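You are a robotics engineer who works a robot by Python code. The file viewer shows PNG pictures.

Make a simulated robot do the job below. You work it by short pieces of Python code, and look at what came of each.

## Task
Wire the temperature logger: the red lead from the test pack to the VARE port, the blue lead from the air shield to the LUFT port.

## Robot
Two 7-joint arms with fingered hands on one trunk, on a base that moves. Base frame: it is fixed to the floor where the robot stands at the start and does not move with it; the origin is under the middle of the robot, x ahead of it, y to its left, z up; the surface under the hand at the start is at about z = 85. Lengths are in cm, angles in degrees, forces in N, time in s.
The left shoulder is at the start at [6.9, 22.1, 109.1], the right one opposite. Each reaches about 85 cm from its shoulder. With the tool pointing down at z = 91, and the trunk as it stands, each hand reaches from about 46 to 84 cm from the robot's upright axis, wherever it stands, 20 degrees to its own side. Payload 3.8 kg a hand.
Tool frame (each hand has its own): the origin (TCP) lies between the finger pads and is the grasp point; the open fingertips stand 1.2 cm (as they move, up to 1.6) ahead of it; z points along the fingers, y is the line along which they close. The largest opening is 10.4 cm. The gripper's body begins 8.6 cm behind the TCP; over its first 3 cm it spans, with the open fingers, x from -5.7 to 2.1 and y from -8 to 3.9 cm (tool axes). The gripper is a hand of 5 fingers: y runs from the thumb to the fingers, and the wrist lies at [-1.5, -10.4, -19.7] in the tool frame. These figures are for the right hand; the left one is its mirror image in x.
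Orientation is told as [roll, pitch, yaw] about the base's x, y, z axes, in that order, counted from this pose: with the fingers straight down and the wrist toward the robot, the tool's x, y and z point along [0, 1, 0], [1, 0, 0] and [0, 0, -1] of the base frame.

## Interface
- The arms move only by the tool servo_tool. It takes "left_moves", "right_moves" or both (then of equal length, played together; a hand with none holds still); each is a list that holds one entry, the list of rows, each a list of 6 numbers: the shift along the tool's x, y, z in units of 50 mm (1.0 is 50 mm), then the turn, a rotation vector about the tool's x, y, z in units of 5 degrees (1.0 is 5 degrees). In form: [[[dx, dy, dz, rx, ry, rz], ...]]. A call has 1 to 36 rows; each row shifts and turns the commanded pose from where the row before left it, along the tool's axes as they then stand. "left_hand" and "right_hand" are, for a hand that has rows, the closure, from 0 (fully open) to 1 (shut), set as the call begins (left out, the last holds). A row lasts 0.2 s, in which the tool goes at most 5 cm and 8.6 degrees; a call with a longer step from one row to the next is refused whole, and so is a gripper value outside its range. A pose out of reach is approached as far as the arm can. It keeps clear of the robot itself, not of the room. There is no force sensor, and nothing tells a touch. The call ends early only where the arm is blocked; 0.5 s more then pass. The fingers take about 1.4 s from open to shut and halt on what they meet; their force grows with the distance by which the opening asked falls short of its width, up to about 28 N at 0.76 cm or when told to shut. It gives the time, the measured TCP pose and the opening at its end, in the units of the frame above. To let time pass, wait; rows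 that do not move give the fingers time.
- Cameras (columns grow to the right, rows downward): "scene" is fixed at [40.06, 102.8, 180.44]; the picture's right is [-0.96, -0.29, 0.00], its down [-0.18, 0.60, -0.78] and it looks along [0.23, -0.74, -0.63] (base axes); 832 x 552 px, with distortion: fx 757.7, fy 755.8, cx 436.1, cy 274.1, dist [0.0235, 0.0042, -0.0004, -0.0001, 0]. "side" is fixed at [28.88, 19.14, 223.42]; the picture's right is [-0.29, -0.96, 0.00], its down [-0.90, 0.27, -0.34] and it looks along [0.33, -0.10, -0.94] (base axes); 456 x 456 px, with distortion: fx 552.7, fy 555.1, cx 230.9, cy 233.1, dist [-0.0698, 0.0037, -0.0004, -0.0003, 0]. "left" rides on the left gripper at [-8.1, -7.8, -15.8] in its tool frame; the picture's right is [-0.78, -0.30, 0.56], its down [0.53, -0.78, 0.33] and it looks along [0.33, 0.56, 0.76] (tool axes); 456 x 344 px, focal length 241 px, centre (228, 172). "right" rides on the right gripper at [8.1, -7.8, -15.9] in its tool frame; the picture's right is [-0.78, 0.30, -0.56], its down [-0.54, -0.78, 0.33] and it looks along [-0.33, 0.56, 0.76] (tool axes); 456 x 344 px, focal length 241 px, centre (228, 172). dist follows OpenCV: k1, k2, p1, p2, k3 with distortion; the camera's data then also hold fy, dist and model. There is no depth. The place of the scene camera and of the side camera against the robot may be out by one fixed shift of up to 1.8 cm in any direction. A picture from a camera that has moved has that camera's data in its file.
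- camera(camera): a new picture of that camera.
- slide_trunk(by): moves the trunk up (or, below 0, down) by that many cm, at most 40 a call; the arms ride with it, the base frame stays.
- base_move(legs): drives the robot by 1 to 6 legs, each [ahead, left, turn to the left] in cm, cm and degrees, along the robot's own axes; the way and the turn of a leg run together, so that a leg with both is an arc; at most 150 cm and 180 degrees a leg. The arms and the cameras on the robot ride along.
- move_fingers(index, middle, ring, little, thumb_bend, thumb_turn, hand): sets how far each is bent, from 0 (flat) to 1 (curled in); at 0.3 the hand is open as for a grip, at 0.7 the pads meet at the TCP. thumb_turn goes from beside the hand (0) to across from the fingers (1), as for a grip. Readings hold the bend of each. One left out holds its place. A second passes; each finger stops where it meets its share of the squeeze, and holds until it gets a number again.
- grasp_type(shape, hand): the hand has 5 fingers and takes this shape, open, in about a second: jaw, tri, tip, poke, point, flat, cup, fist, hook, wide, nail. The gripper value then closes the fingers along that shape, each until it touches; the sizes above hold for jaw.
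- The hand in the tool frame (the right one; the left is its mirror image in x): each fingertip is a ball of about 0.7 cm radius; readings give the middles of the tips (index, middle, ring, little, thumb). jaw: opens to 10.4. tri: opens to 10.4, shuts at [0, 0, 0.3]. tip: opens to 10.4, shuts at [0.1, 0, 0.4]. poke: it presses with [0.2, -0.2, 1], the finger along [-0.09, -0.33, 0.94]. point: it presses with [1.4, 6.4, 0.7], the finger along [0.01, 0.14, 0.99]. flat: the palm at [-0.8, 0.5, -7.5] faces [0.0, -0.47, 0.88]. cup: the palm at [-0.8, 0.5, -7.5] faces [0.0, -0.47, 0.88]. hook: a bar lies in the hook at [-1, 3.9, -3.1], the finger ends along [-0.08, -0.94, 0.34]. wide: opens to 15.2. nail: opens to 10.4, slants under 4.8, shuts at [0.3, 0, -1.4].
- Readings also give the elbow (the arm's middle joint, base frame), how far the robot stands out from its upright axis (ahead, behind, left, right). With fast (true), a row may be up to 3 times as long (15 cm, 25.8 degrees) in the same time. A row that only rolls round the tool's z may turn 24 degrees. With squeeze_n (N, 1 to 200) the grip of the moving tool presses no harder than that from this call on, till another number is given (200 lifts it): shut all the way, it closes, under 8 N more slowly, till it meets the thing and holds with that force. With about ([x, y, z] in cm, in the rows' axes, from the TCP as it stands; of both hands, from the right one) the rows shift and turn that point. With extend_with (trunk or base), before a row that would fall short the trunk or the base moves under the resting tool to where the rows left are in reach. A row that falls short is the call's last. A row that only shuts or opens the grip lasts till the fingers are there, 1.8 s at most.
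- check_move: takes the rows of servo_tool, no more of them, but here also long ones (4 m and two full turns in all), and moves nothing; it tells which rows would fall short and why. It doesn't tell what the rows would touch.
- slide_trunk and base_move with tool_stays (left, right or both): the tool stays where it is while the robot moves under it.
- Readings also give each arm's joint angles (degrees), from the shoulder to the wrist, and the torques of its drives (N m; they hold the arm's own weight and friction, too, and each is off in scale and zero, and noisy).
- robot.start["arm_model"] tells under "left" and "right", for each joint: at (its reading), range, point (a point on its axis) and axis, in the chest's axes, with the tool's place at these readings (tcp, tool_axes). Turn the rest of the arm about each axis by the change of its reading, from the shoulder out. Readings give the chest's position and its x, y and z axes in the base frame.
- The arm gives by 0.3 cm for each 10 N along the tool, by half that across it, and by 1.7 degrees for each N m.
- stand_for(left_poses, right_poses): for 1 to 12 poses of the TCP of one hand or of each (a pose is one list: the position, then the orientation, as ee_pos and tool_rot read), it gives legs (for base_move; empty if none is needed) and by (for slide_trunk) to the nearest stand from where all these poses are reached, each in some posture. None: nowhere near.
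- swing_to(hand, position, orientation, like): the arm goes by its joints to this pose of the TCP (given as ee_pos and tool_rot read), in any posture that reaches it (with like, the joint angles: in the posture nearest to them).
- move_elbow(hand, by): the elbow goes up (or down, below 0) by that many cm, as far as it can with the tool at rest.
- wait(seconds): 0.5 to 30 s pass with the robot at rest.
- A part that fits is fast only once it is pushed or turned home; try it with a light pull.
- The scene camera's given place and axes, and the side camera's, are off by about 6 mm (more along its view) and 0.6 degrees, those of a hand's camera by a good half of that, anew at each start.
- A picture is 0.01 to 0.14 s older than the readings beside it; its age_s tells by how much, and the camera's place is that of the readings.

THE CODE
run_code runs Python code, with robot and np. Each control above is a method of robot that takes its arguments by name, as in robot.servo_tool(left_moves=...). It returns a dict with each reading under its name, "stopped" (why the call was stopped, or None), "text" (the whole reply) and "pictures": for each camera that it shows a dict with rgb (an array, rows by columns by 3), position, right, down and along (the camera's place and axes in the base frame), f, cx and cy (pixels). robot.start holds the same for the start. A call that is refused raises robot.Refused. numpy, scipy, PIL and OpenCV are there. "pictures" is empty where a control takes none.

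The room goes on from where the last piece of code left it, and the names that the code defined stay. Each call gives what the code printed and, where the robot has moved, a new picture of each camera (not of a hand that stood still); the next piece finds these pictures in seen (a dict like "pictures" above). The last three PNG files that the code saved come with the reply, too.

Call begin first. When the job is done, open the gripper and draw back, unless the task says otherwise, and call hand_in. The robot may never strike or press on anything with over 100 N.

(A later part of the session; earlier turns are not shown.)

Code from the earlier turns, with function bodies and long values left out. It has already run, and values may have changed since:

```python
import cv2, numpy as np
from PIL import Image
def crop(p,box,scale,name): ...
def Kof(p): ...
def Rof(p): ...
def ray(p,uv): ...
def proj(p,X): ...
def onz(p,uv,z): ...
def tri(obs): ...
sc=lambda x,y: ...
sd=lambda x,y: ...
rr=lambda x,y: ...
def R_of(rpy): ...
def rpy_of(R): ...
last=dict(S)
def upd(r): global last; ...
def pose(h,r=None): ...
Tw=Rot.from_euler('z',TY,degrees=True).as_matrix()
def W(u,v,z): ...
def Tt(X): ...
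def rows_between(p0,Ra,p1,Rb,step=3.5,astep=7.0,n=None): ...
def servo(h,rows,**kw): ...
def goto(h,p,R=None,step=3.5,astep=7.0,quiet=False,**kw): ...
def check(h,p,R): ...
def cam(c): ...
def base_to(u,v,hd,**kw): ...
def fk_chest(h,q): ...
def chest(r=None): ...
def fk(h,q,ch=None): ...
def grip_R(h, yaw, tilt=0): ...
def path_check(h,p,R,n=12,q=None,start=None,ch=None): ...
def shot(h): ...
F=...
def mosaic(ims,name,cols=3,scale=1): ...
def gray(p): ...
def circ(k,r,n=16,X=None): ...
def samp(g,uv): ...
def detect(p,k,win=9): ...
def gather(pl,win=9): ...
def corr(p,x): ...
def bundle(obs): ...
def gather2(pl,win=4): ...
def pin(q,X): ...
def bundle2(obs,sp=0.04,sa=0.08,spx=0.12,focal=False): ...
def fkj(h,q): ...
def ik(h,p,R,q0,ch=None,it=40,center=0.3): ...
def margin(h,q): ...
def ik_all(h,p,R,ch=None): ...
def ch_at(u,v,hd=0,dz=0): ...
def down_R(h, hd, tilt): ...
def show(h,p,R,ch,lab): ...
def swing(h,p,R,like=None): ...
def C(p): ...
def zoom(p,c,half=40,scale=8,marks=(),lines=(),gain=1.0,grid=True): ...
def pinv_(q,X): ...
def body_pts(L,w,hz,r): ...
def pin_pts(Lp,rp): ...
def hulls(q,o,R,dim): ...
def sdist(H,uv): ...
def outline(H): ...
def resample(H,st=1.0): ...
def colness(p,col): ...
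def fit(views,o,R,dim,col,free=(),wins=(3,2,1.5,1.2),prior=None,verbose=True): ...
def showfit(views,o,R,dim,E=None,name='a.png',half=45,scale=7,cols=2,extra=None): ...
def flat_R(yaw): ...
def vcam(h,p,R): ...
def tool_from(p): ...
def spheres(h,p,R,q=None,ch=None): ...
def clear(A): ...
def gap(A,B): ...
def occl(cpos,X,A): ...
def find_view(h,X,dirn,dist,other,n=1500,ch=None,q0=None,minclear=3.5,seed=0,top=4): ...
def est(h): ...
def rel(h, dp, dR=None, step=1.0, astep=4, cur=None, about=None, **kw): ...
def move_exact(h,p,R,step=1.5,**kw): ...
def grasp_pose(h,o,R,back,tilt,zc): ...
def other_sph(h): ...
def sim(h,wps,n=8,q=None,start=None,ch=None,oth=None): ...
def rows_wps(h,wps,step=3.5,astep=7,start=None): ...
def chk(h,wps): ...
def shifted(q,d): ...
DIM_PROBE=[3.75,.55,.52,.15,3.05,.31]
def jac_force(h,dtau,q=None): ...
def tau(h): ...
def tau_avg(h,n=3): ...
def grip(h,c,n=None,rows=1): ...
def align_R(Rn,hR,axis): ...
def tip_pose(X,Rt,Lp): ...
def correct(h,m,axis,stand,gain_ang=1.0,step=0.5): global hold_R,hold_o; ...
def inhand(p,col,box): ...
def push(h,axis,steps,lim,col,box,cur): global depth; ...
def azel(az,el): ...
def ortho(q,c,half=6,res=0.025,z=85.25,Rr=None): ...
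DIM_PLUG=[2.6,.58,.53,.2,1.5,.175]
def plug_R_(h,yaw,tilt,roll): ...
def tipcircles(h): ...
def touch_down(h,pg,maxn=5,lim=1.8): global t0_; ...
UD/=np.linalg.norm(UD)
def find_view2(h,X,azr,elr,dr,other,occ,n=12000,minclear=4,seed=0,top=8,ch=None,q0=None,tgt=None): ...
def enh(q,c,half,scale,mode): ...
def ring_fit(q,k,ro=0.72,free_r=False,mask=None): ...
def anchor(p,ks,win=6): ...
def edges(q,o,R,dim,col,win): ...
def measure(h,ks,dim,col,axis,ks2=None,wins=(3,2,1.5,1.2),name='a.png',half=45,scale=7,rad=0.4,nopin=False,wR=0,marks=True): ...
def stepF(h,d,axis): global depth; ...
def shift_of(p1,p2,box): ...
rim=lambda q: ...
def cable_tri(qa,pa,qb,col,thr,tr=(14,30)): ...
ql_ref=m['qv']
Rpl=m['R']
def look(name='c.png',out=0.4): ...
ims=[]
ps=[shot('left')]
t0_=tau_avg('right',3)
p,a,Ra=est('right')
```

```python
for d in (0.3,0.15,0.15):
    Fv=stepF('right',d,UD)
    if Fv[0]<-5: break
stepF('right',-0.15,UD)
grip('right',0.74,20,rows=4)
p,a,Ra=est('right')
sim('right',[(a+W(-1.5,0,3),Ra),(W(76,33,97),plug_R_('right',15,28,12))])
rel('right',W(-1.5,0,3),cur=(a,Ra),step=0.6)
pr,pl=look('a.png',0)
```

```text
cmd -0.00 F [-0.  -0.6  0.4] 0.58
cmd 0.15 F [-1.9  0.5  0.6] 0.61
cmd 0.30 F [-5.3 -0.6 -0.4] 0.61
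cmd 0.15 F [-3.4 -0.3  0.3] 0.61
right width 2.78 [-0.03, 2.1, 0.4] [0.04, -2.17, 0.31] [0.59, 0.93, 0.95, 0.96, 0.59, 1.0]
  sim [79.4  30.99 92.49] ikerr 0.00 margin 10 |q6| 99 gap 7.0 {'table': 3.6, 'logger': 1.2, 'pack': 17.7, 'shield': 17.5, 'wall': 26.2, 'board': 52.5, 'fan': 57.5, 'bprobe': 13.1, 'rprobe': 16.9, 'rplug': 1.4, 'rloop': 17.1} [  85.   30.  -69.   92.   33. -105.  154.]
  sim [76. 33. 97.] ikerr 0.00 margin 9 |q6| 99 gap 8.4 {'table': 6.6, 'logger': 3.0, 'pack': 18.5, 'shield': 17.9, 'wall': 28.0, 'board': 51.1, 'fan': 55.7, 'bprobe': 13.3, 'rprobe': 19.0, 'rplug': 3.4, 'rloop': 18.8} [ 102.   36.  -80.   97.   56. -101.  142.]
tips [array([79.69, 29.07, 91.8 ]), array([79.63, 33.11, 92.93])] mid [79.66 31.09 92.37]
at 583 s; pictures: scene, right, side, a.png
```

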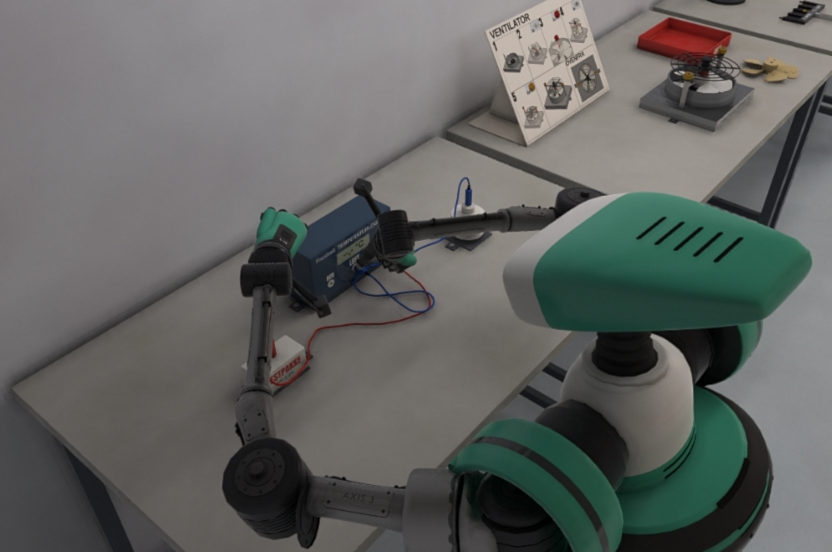

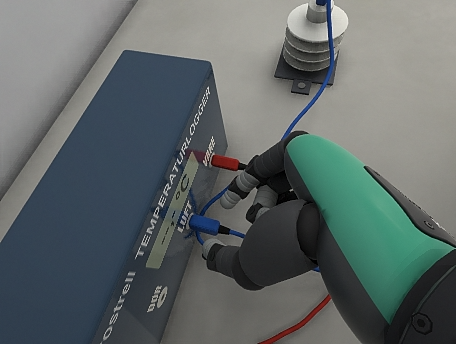

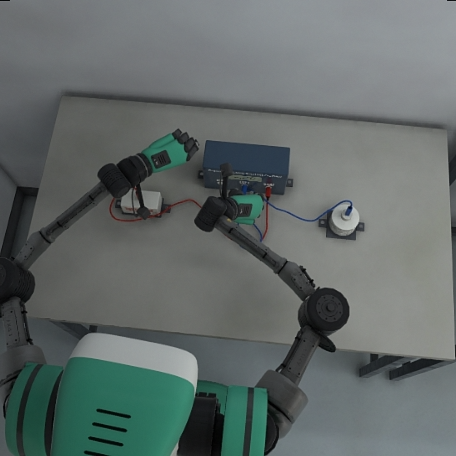

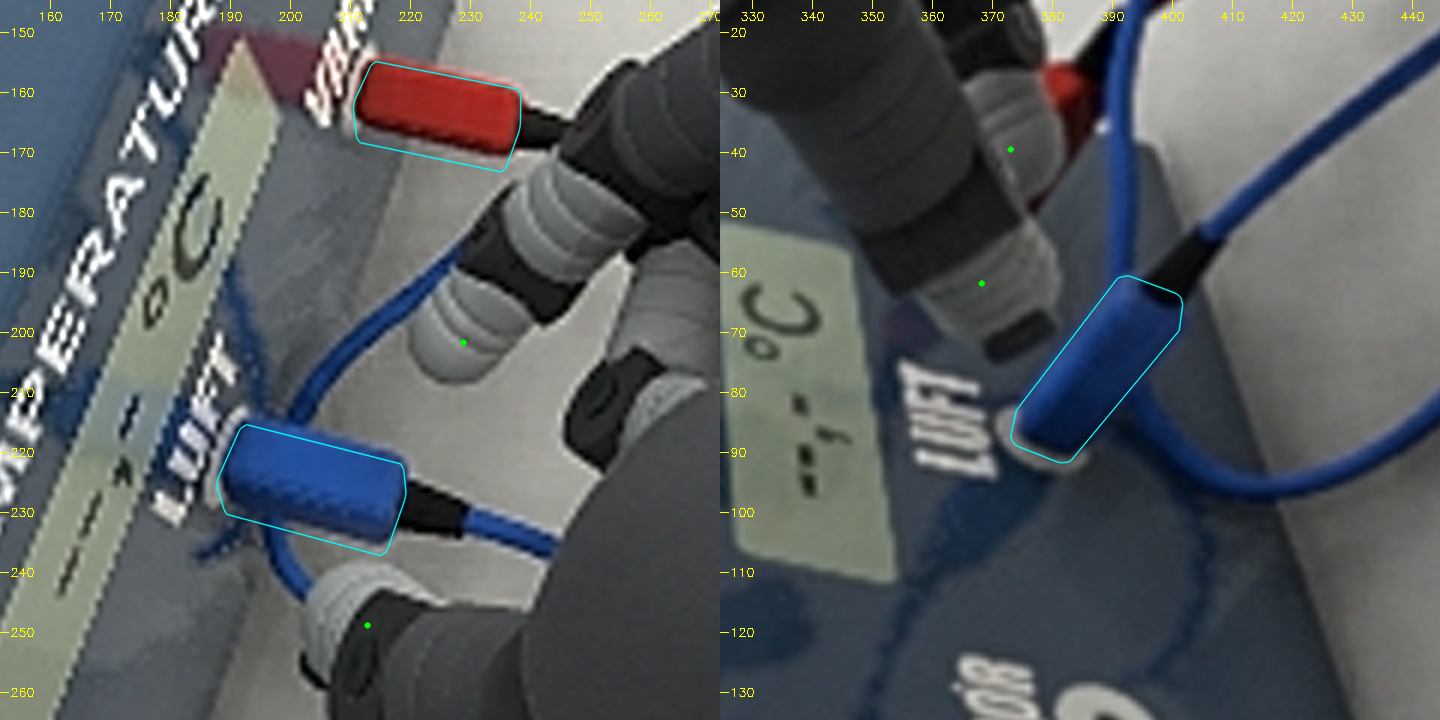

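```python
goto('right',W(76,32,98),plug_R_('right',12,28,12),step=1.5,astep=4)
pl=shot('left');pr=shot('right')
q=anchor(pl,['DOR'])
mosaic([zoom(pl,(385,62),45,8,gain=1.5),zoom(pl,(385,62),45,8,gain=1.5,lines=[outline(hulls(ql_ref,F[k],Rpl,DIM_PLUG)[0]) for k in ('LUFT','VARE')])],'a.png',2)
Image.fromarray(cv2.resize(pr['rgb'],None,fx=2,fy=2,interpolation=cv2.INTER_CUBIC)).save('b.png')
```

```text
right at [76.16 32.25 98.22] err [0.16 0.25 0.22] ang err 0.29 w 2.77 q [100.3, 35.3, -76.2, 96.6, 53.5, -105.4, 141.4]
left anchor shift [[-1.64, 0.34]]
at 585 s; pictures: scene, right, side, a.png, b.png
```

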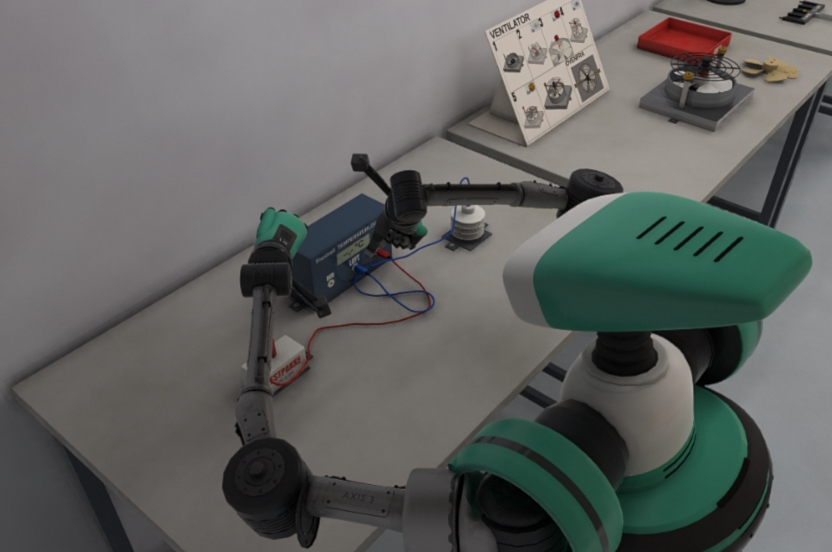

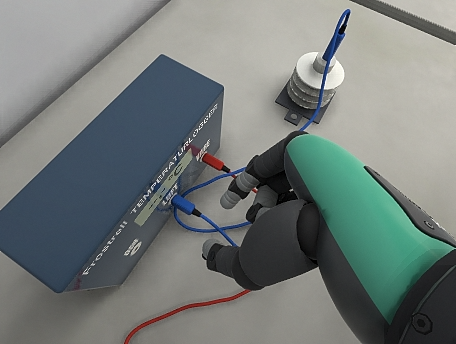

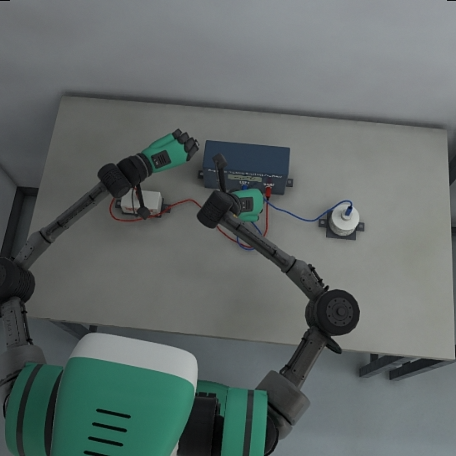

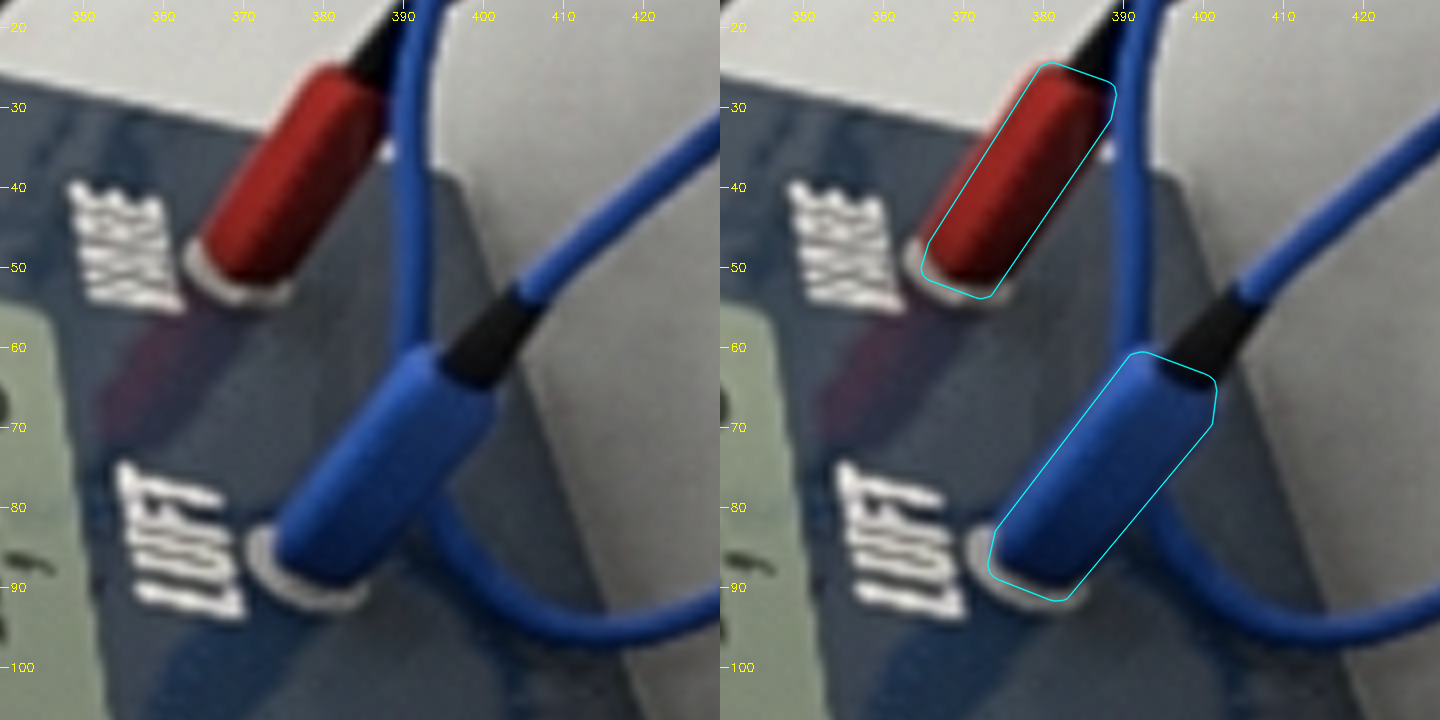

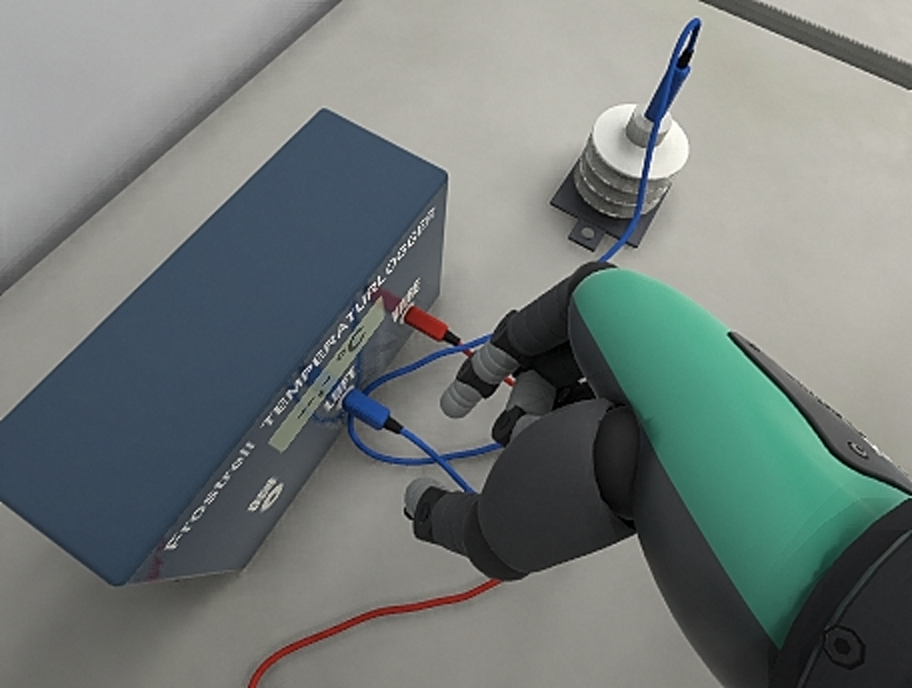

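```python
wr=[(W(72,29,105),plug_R_('right',35,20,8)),(W(66,22,112),plug_R_('right',70,5,0))]
print(Tw.T@plug_R_('right',90,0,0), Tw.T@(Tw@R_of([0,0,0])))
sim('right',wr);chk('right',wr)
wl=[(W(86,52,109),Tw@R_of([42,-24,-75])),(W(78,66,113),Tw@R_of([20,-15,-40])),(W(64,80,112),Tw@R_of([0,0,0]))]
sim('left',wl);chk('left',wl)
```

```text
[[ 0.  1.  0.]
 [ 1. -0.  0.]
 [ 0.  0. -1.]] [[-0.  1.  0.]
 [ 1. -0.  0.]
 [ 0.  0. -1.]]
  sim [ 72.  29. 105.] ikerr 0.00 margin 12 |q6| 96 gap 9.8 {'table': 12.7, 'logger': 6.2, 'pack': 21.1, 'shield': 20.2, 'wall': 30.9, 'board': 50.8, 'fan': 53.3, 'bprobe': 12.7, 'rprobe': 21.2, 'rplug': 9.3, 'rloop': 22.6} [123.  47. -90. 103.  73. -96. 115.]
  sim [ 66.  22. 112.] ikerr 0.00 margin 20 |q6| 95 gap 16.2 {'table': 19.5, 'logger': 12.6, 'pack': 28.3, 'shield': 20.9, 'wall': 33.1, 'board': 51.3, 'fan': 50.3, 'bprobe': 12.5, 'rprobe': 28.0, 'rplug': 15.8, 'rloop': 28.9} [130.  61. -84. 109.  80. -95.  66.]
  check: every row is in reach
  sim [ 86.  52. 109.] ikerr 0.00 margin 55 |q6| 26 gap 10.1 {'table': 13.8, 'logger': 5.9, 'pack': 12.2, 'shield': 37.8, 'wall': 20.1, 'board': 76.7, 'fan': 94.8, 'bprobe': 31.1, 'rprobe': 6.4, 'rplug': 23.3, 'rloop': 5.0} [ 96.  36. -66.  83.  77. -38. -34.]
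  sim [ 78.  66. 113.] ikerr 0.00 margin 46 |q6| 41 gap 12.4 {'table': 16.5, 'logger': 15.2, 'pack': 18.3, 'shield': 46.2, 'wall': 21.6, 'board': 83.0, 'fan': 99, 'bprobe': 38.8, 'rprobe': 10.0, 'rplug': 32.5, 'rloop': 9.6} [105.  51. -62.  94.  73. -69.  -0.]
  sim [ 64.  80. 112.] ikerr 0.00 margin 21 |q6| 73 gap 20.4 {'table': 20.3, 'logger': 28.6, 'pack': 21.7, 'shield': 60.6, 'wall': 28.4, 'board': 97.4, 'fan': 99, 'bprobe': 53.4, 'rprobe': 14.6, 'rplug': 46.2, 'rloop': 11.6} [112.  74. -62. 107.  83. -94.  32.]
  check: every row is in reach
at 585 s; pictures: scene, side
```

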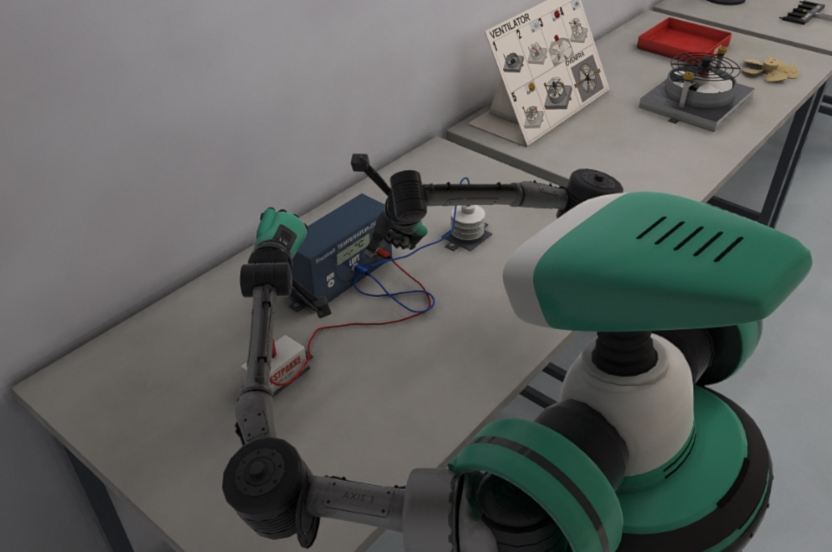

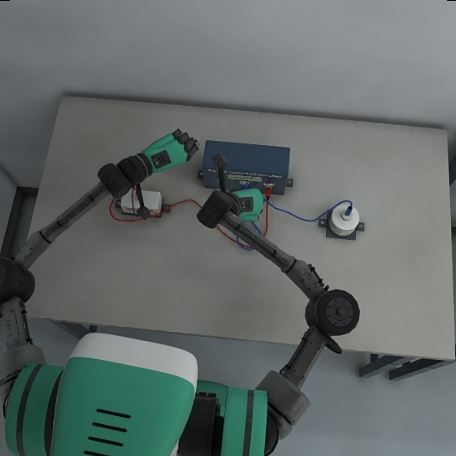

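```python
Rs=[];Ls=[]
for p_,R_ in wr:
    r=goto('right',p_,R_,step=2,astep=5);Rs.append(shot('right'))
    assert not last.get('stopped')
for p_,R_ in wl:
    r=goto('left',p_,R_,step=2,astep=5);Ls.append(shot('left'))
    assert not last.get('stopped')
mosaic([x['rgb'] for x in Rs+Ls],'a.png',3)
```

```text
right at [ 71.9   28.79 104.68] err [-0.1  -0.21 -0.32] ang err 0.31 w 2.77 q [105.8, 45.7, -70.3, 103.7, 63.0, -104.9, 111.8]
right at [ 65.8   21.87 112.2 ] err [-0.2  -0.13  0.2 ] ang err 0.14 w 2.77 q [115.0, 58.7, -65.4, 108.3, 74.2, -103.3, 63.9]
left at [ 85.67  51.98 109.02] err [-0.33 -0.02  0.02] ang err 0.45 w 2.87 q [99.6, 37.5, -69.9, 83.4, 79.1, -36.0, -33.4]
left at [ 78.2   65.95 113.02] err [ 0.2  -0.05  0.02] ang err 0.28 w 2.87 q [109.4, 51.9, -67.7, 94.4, 75.0, -66.6, 0.8]
left at [ 63.83  80.08 111.9 ] err [-0.17  0.08 -0.1 ] ang err 0.14 w 2.87 q [112.2, 74.5, -63.2, 107.8, 83.6, -93.5, 31.6]
at 595 s; pictures: scene, right, left, side, a.png
```

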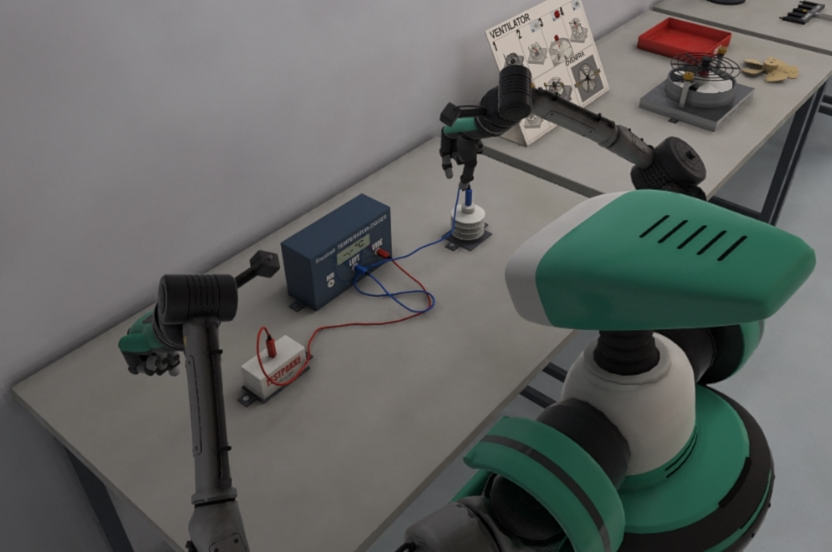

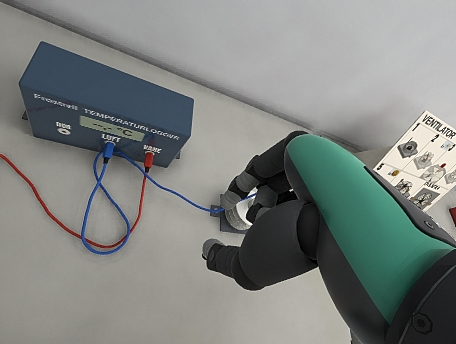

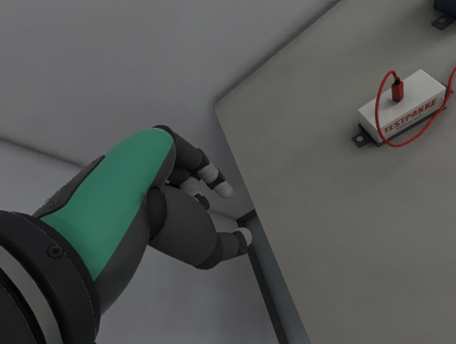

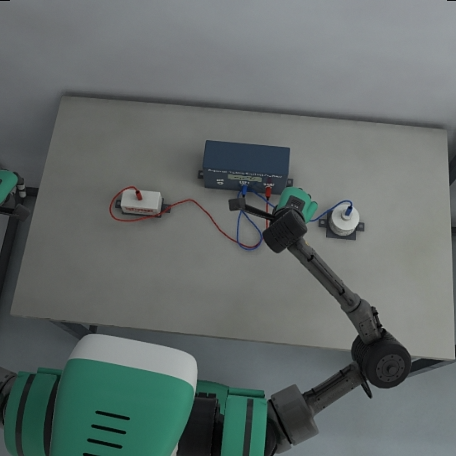

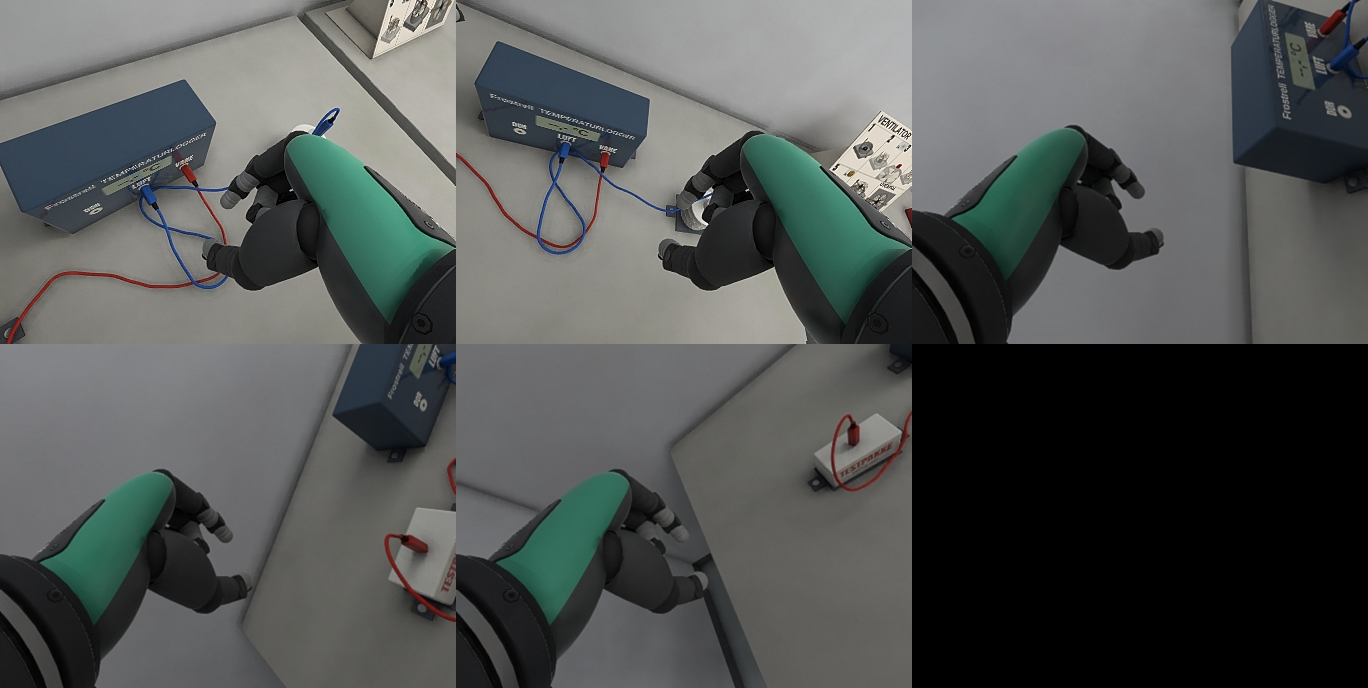

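```python
w2=[(W(58,18,113),plug_R_('right',75,0,0))]
sim('right',w2);chk('right',w2)
grip('left',0.0,rows=6);grip('right',0.0,rows=6)
upd(robot.wait(seconds=3))
pl=shot('left');ps=cam('scene')
def Rprobe(yaw=0):
    x=np.array([0,0,-1.]);y=W(np.cos(np.radians(yaw)),np.sin(np.radians(yaw)),0);return np.array([x,y,np.cross(x,y)]).T
ims=[]
for p_,k in ((pl,'pack'),(Ls[1],'pack'),(ps,'pack'),(ps,'shield'),(pr,'shield')):
    q=C(p_) if 'hand' in p_ else p_
    c=proj(q,F[k]+np.array([0,0,1.5]))
    ims.append(zoom(p_,c,28,8,gain=1.4,lines=[outline(hulls(q,F[k],Rprobe(),DIM_PROBE)[0])],marks=[proj(q,F[k])]))
mosaic(ims,'a.png',3)
```

```text
sim [ 58.  18. 113.] ikerr 0.00 margin 12 |q6| 99 gap 36.4 {'table': 23.7, 'logger': 21.3, 'pack': 38.9, 'shield': 23.3, 'wall': 37.9, 'board': 51.9, 'fan': 48.7, 'bprobe': 14.7, 'rprobe': 38.4, 'rplug': 24.3, 'rloop': 38.7} [ 127.   73.  -74.  121.   85. -103.   58.]
  check: every row is in reach
left width 9.25 [-0.1, 5.86, 0.24] [-0.01, -6.01, 0.11] [0.31, 0.93, 0.95, 0.96, 0.34, 0.97]
right width 9.75 [0.02, 5.81, 0.23] [0.0, -6.05, 0.09] [0.3, 0.93, 0.95, 0.96, 0.35, 0.97]
at 612 s; pictures: scene, right, left, side, a.png
```

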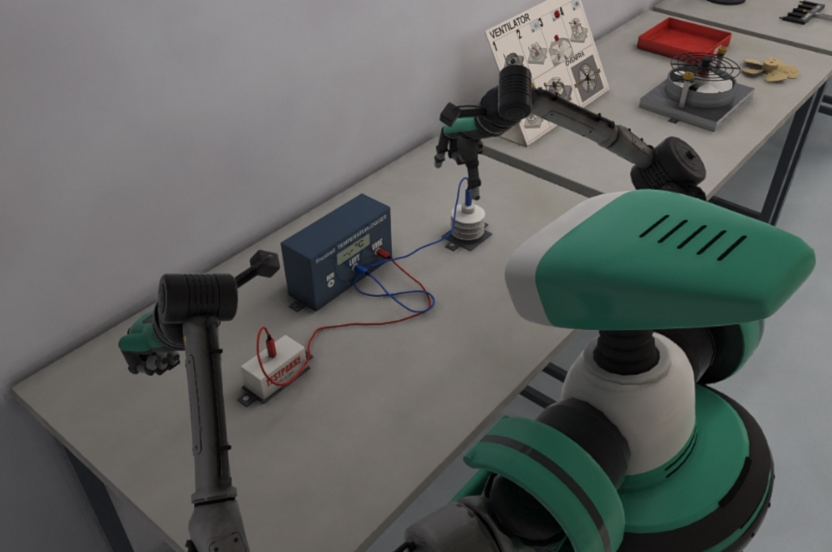

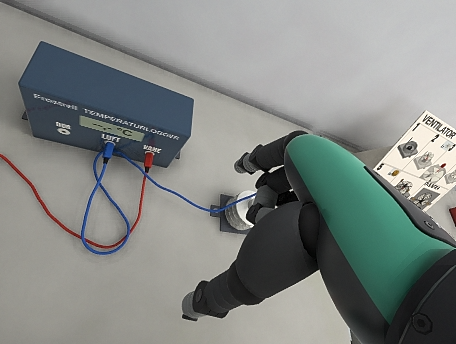

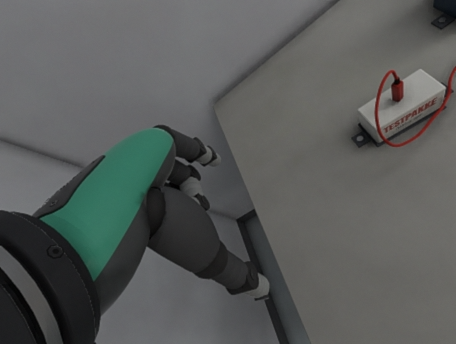

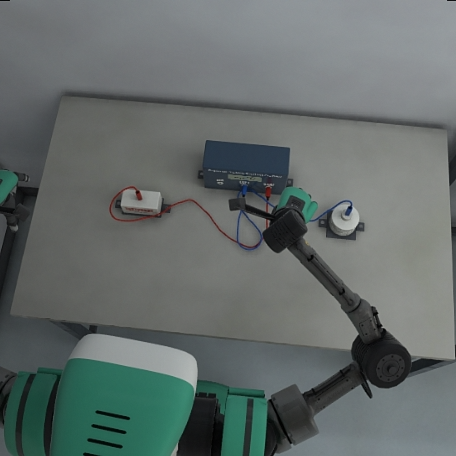

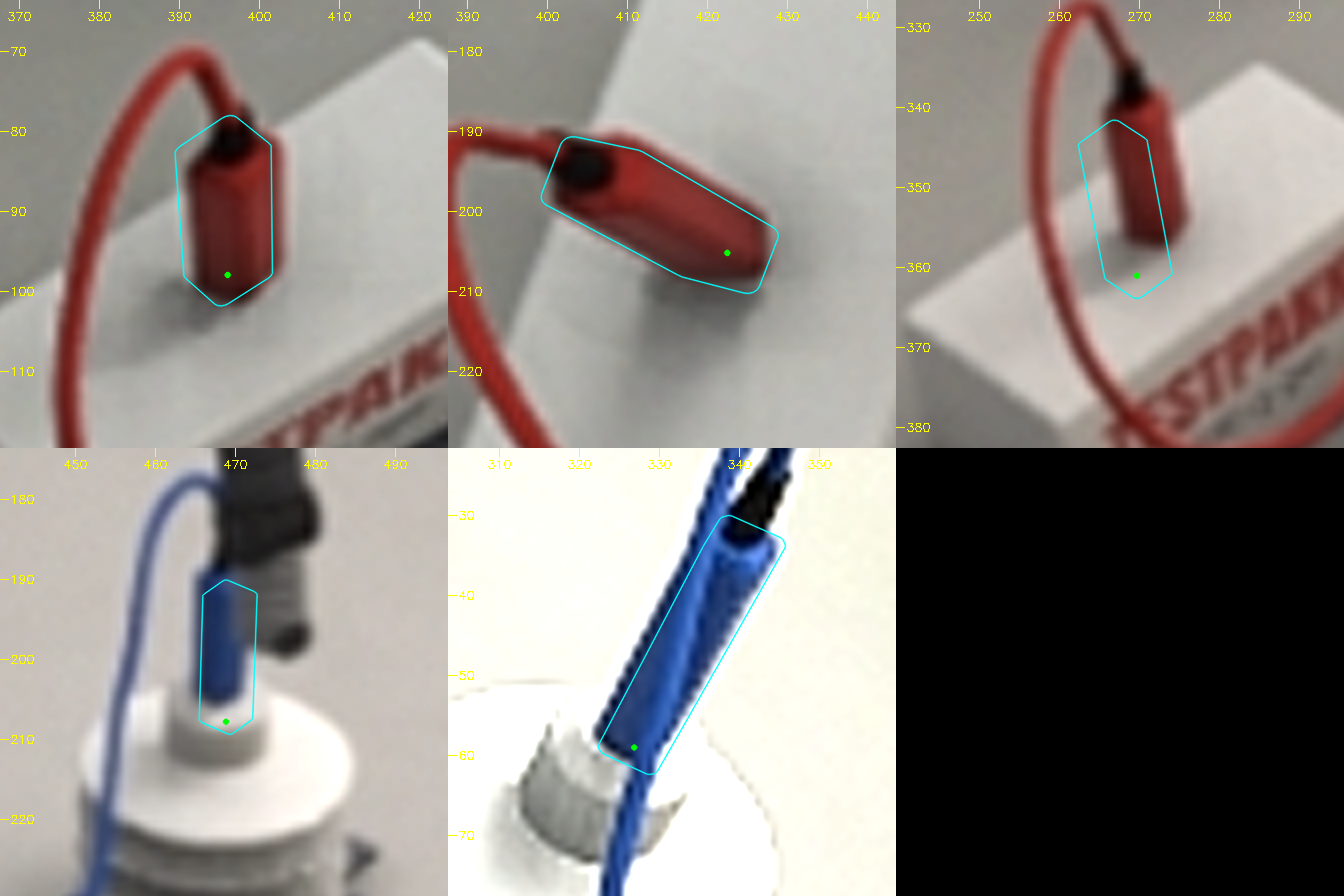

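```python
goto('right',*w2[0],step=2,astep=5)
upd(robot.wait(seconds=2))
pr2=shot('right');ps=cam('scene');q=C(pr2)
mosaic([zoom(ps,(368,262),28,8,gain=1.5),zoom(ps,(468,205),28,8,gain=1.3),zoom(ps,(272,355),28,8,gain=1.4),zoom(pr2,proj(q,(F['LUFT']+F['VARE'])/2),37,6,gain=1.2),zoom(pr2,proj(q,F['shield']+[0,0,1.5]),28,8)],'a.png',3)
```

```text
right at [ 57.84  17.91 112.61] err [-0.16 -0.09 -0.39] ang err 0.25 w 9.75 q [114.5, 72.3, -60.1, 121.4, 81.7, -106.6, 57.3]
at 619 s; pictures: scene, right, side, a.png
```

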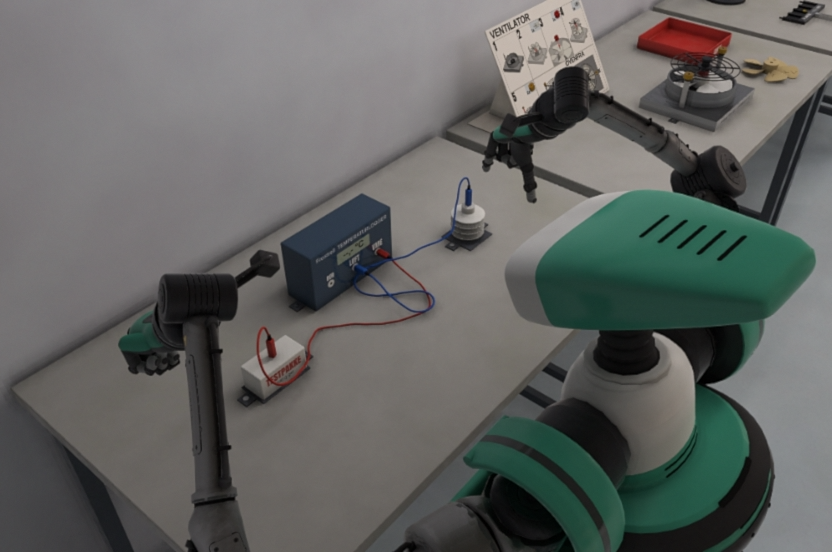

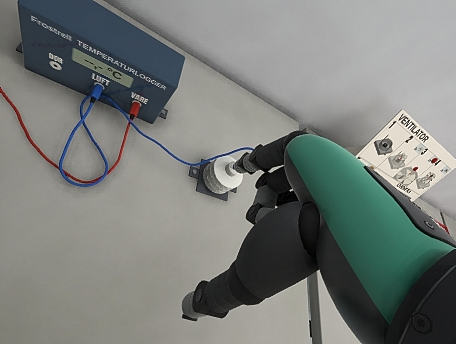

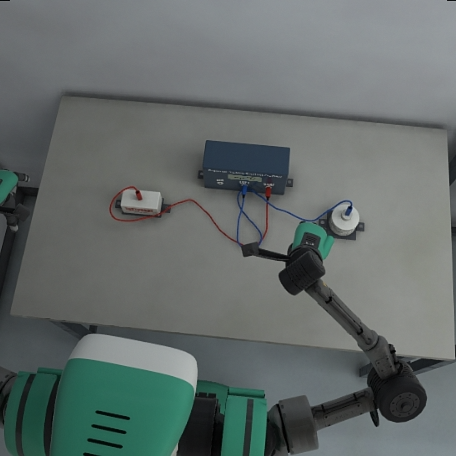

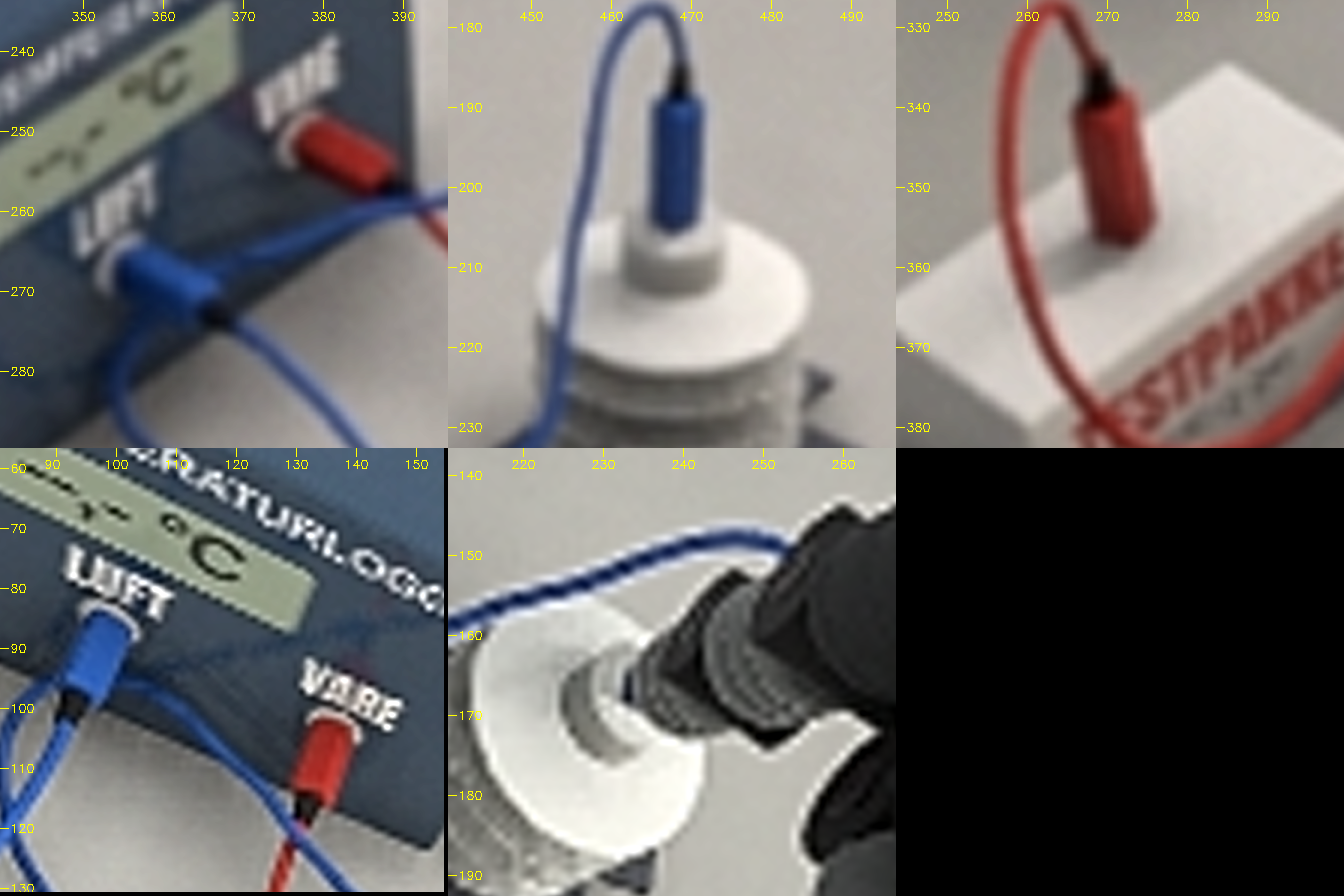

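Request:
hand_in()

```text
Handed in.
```

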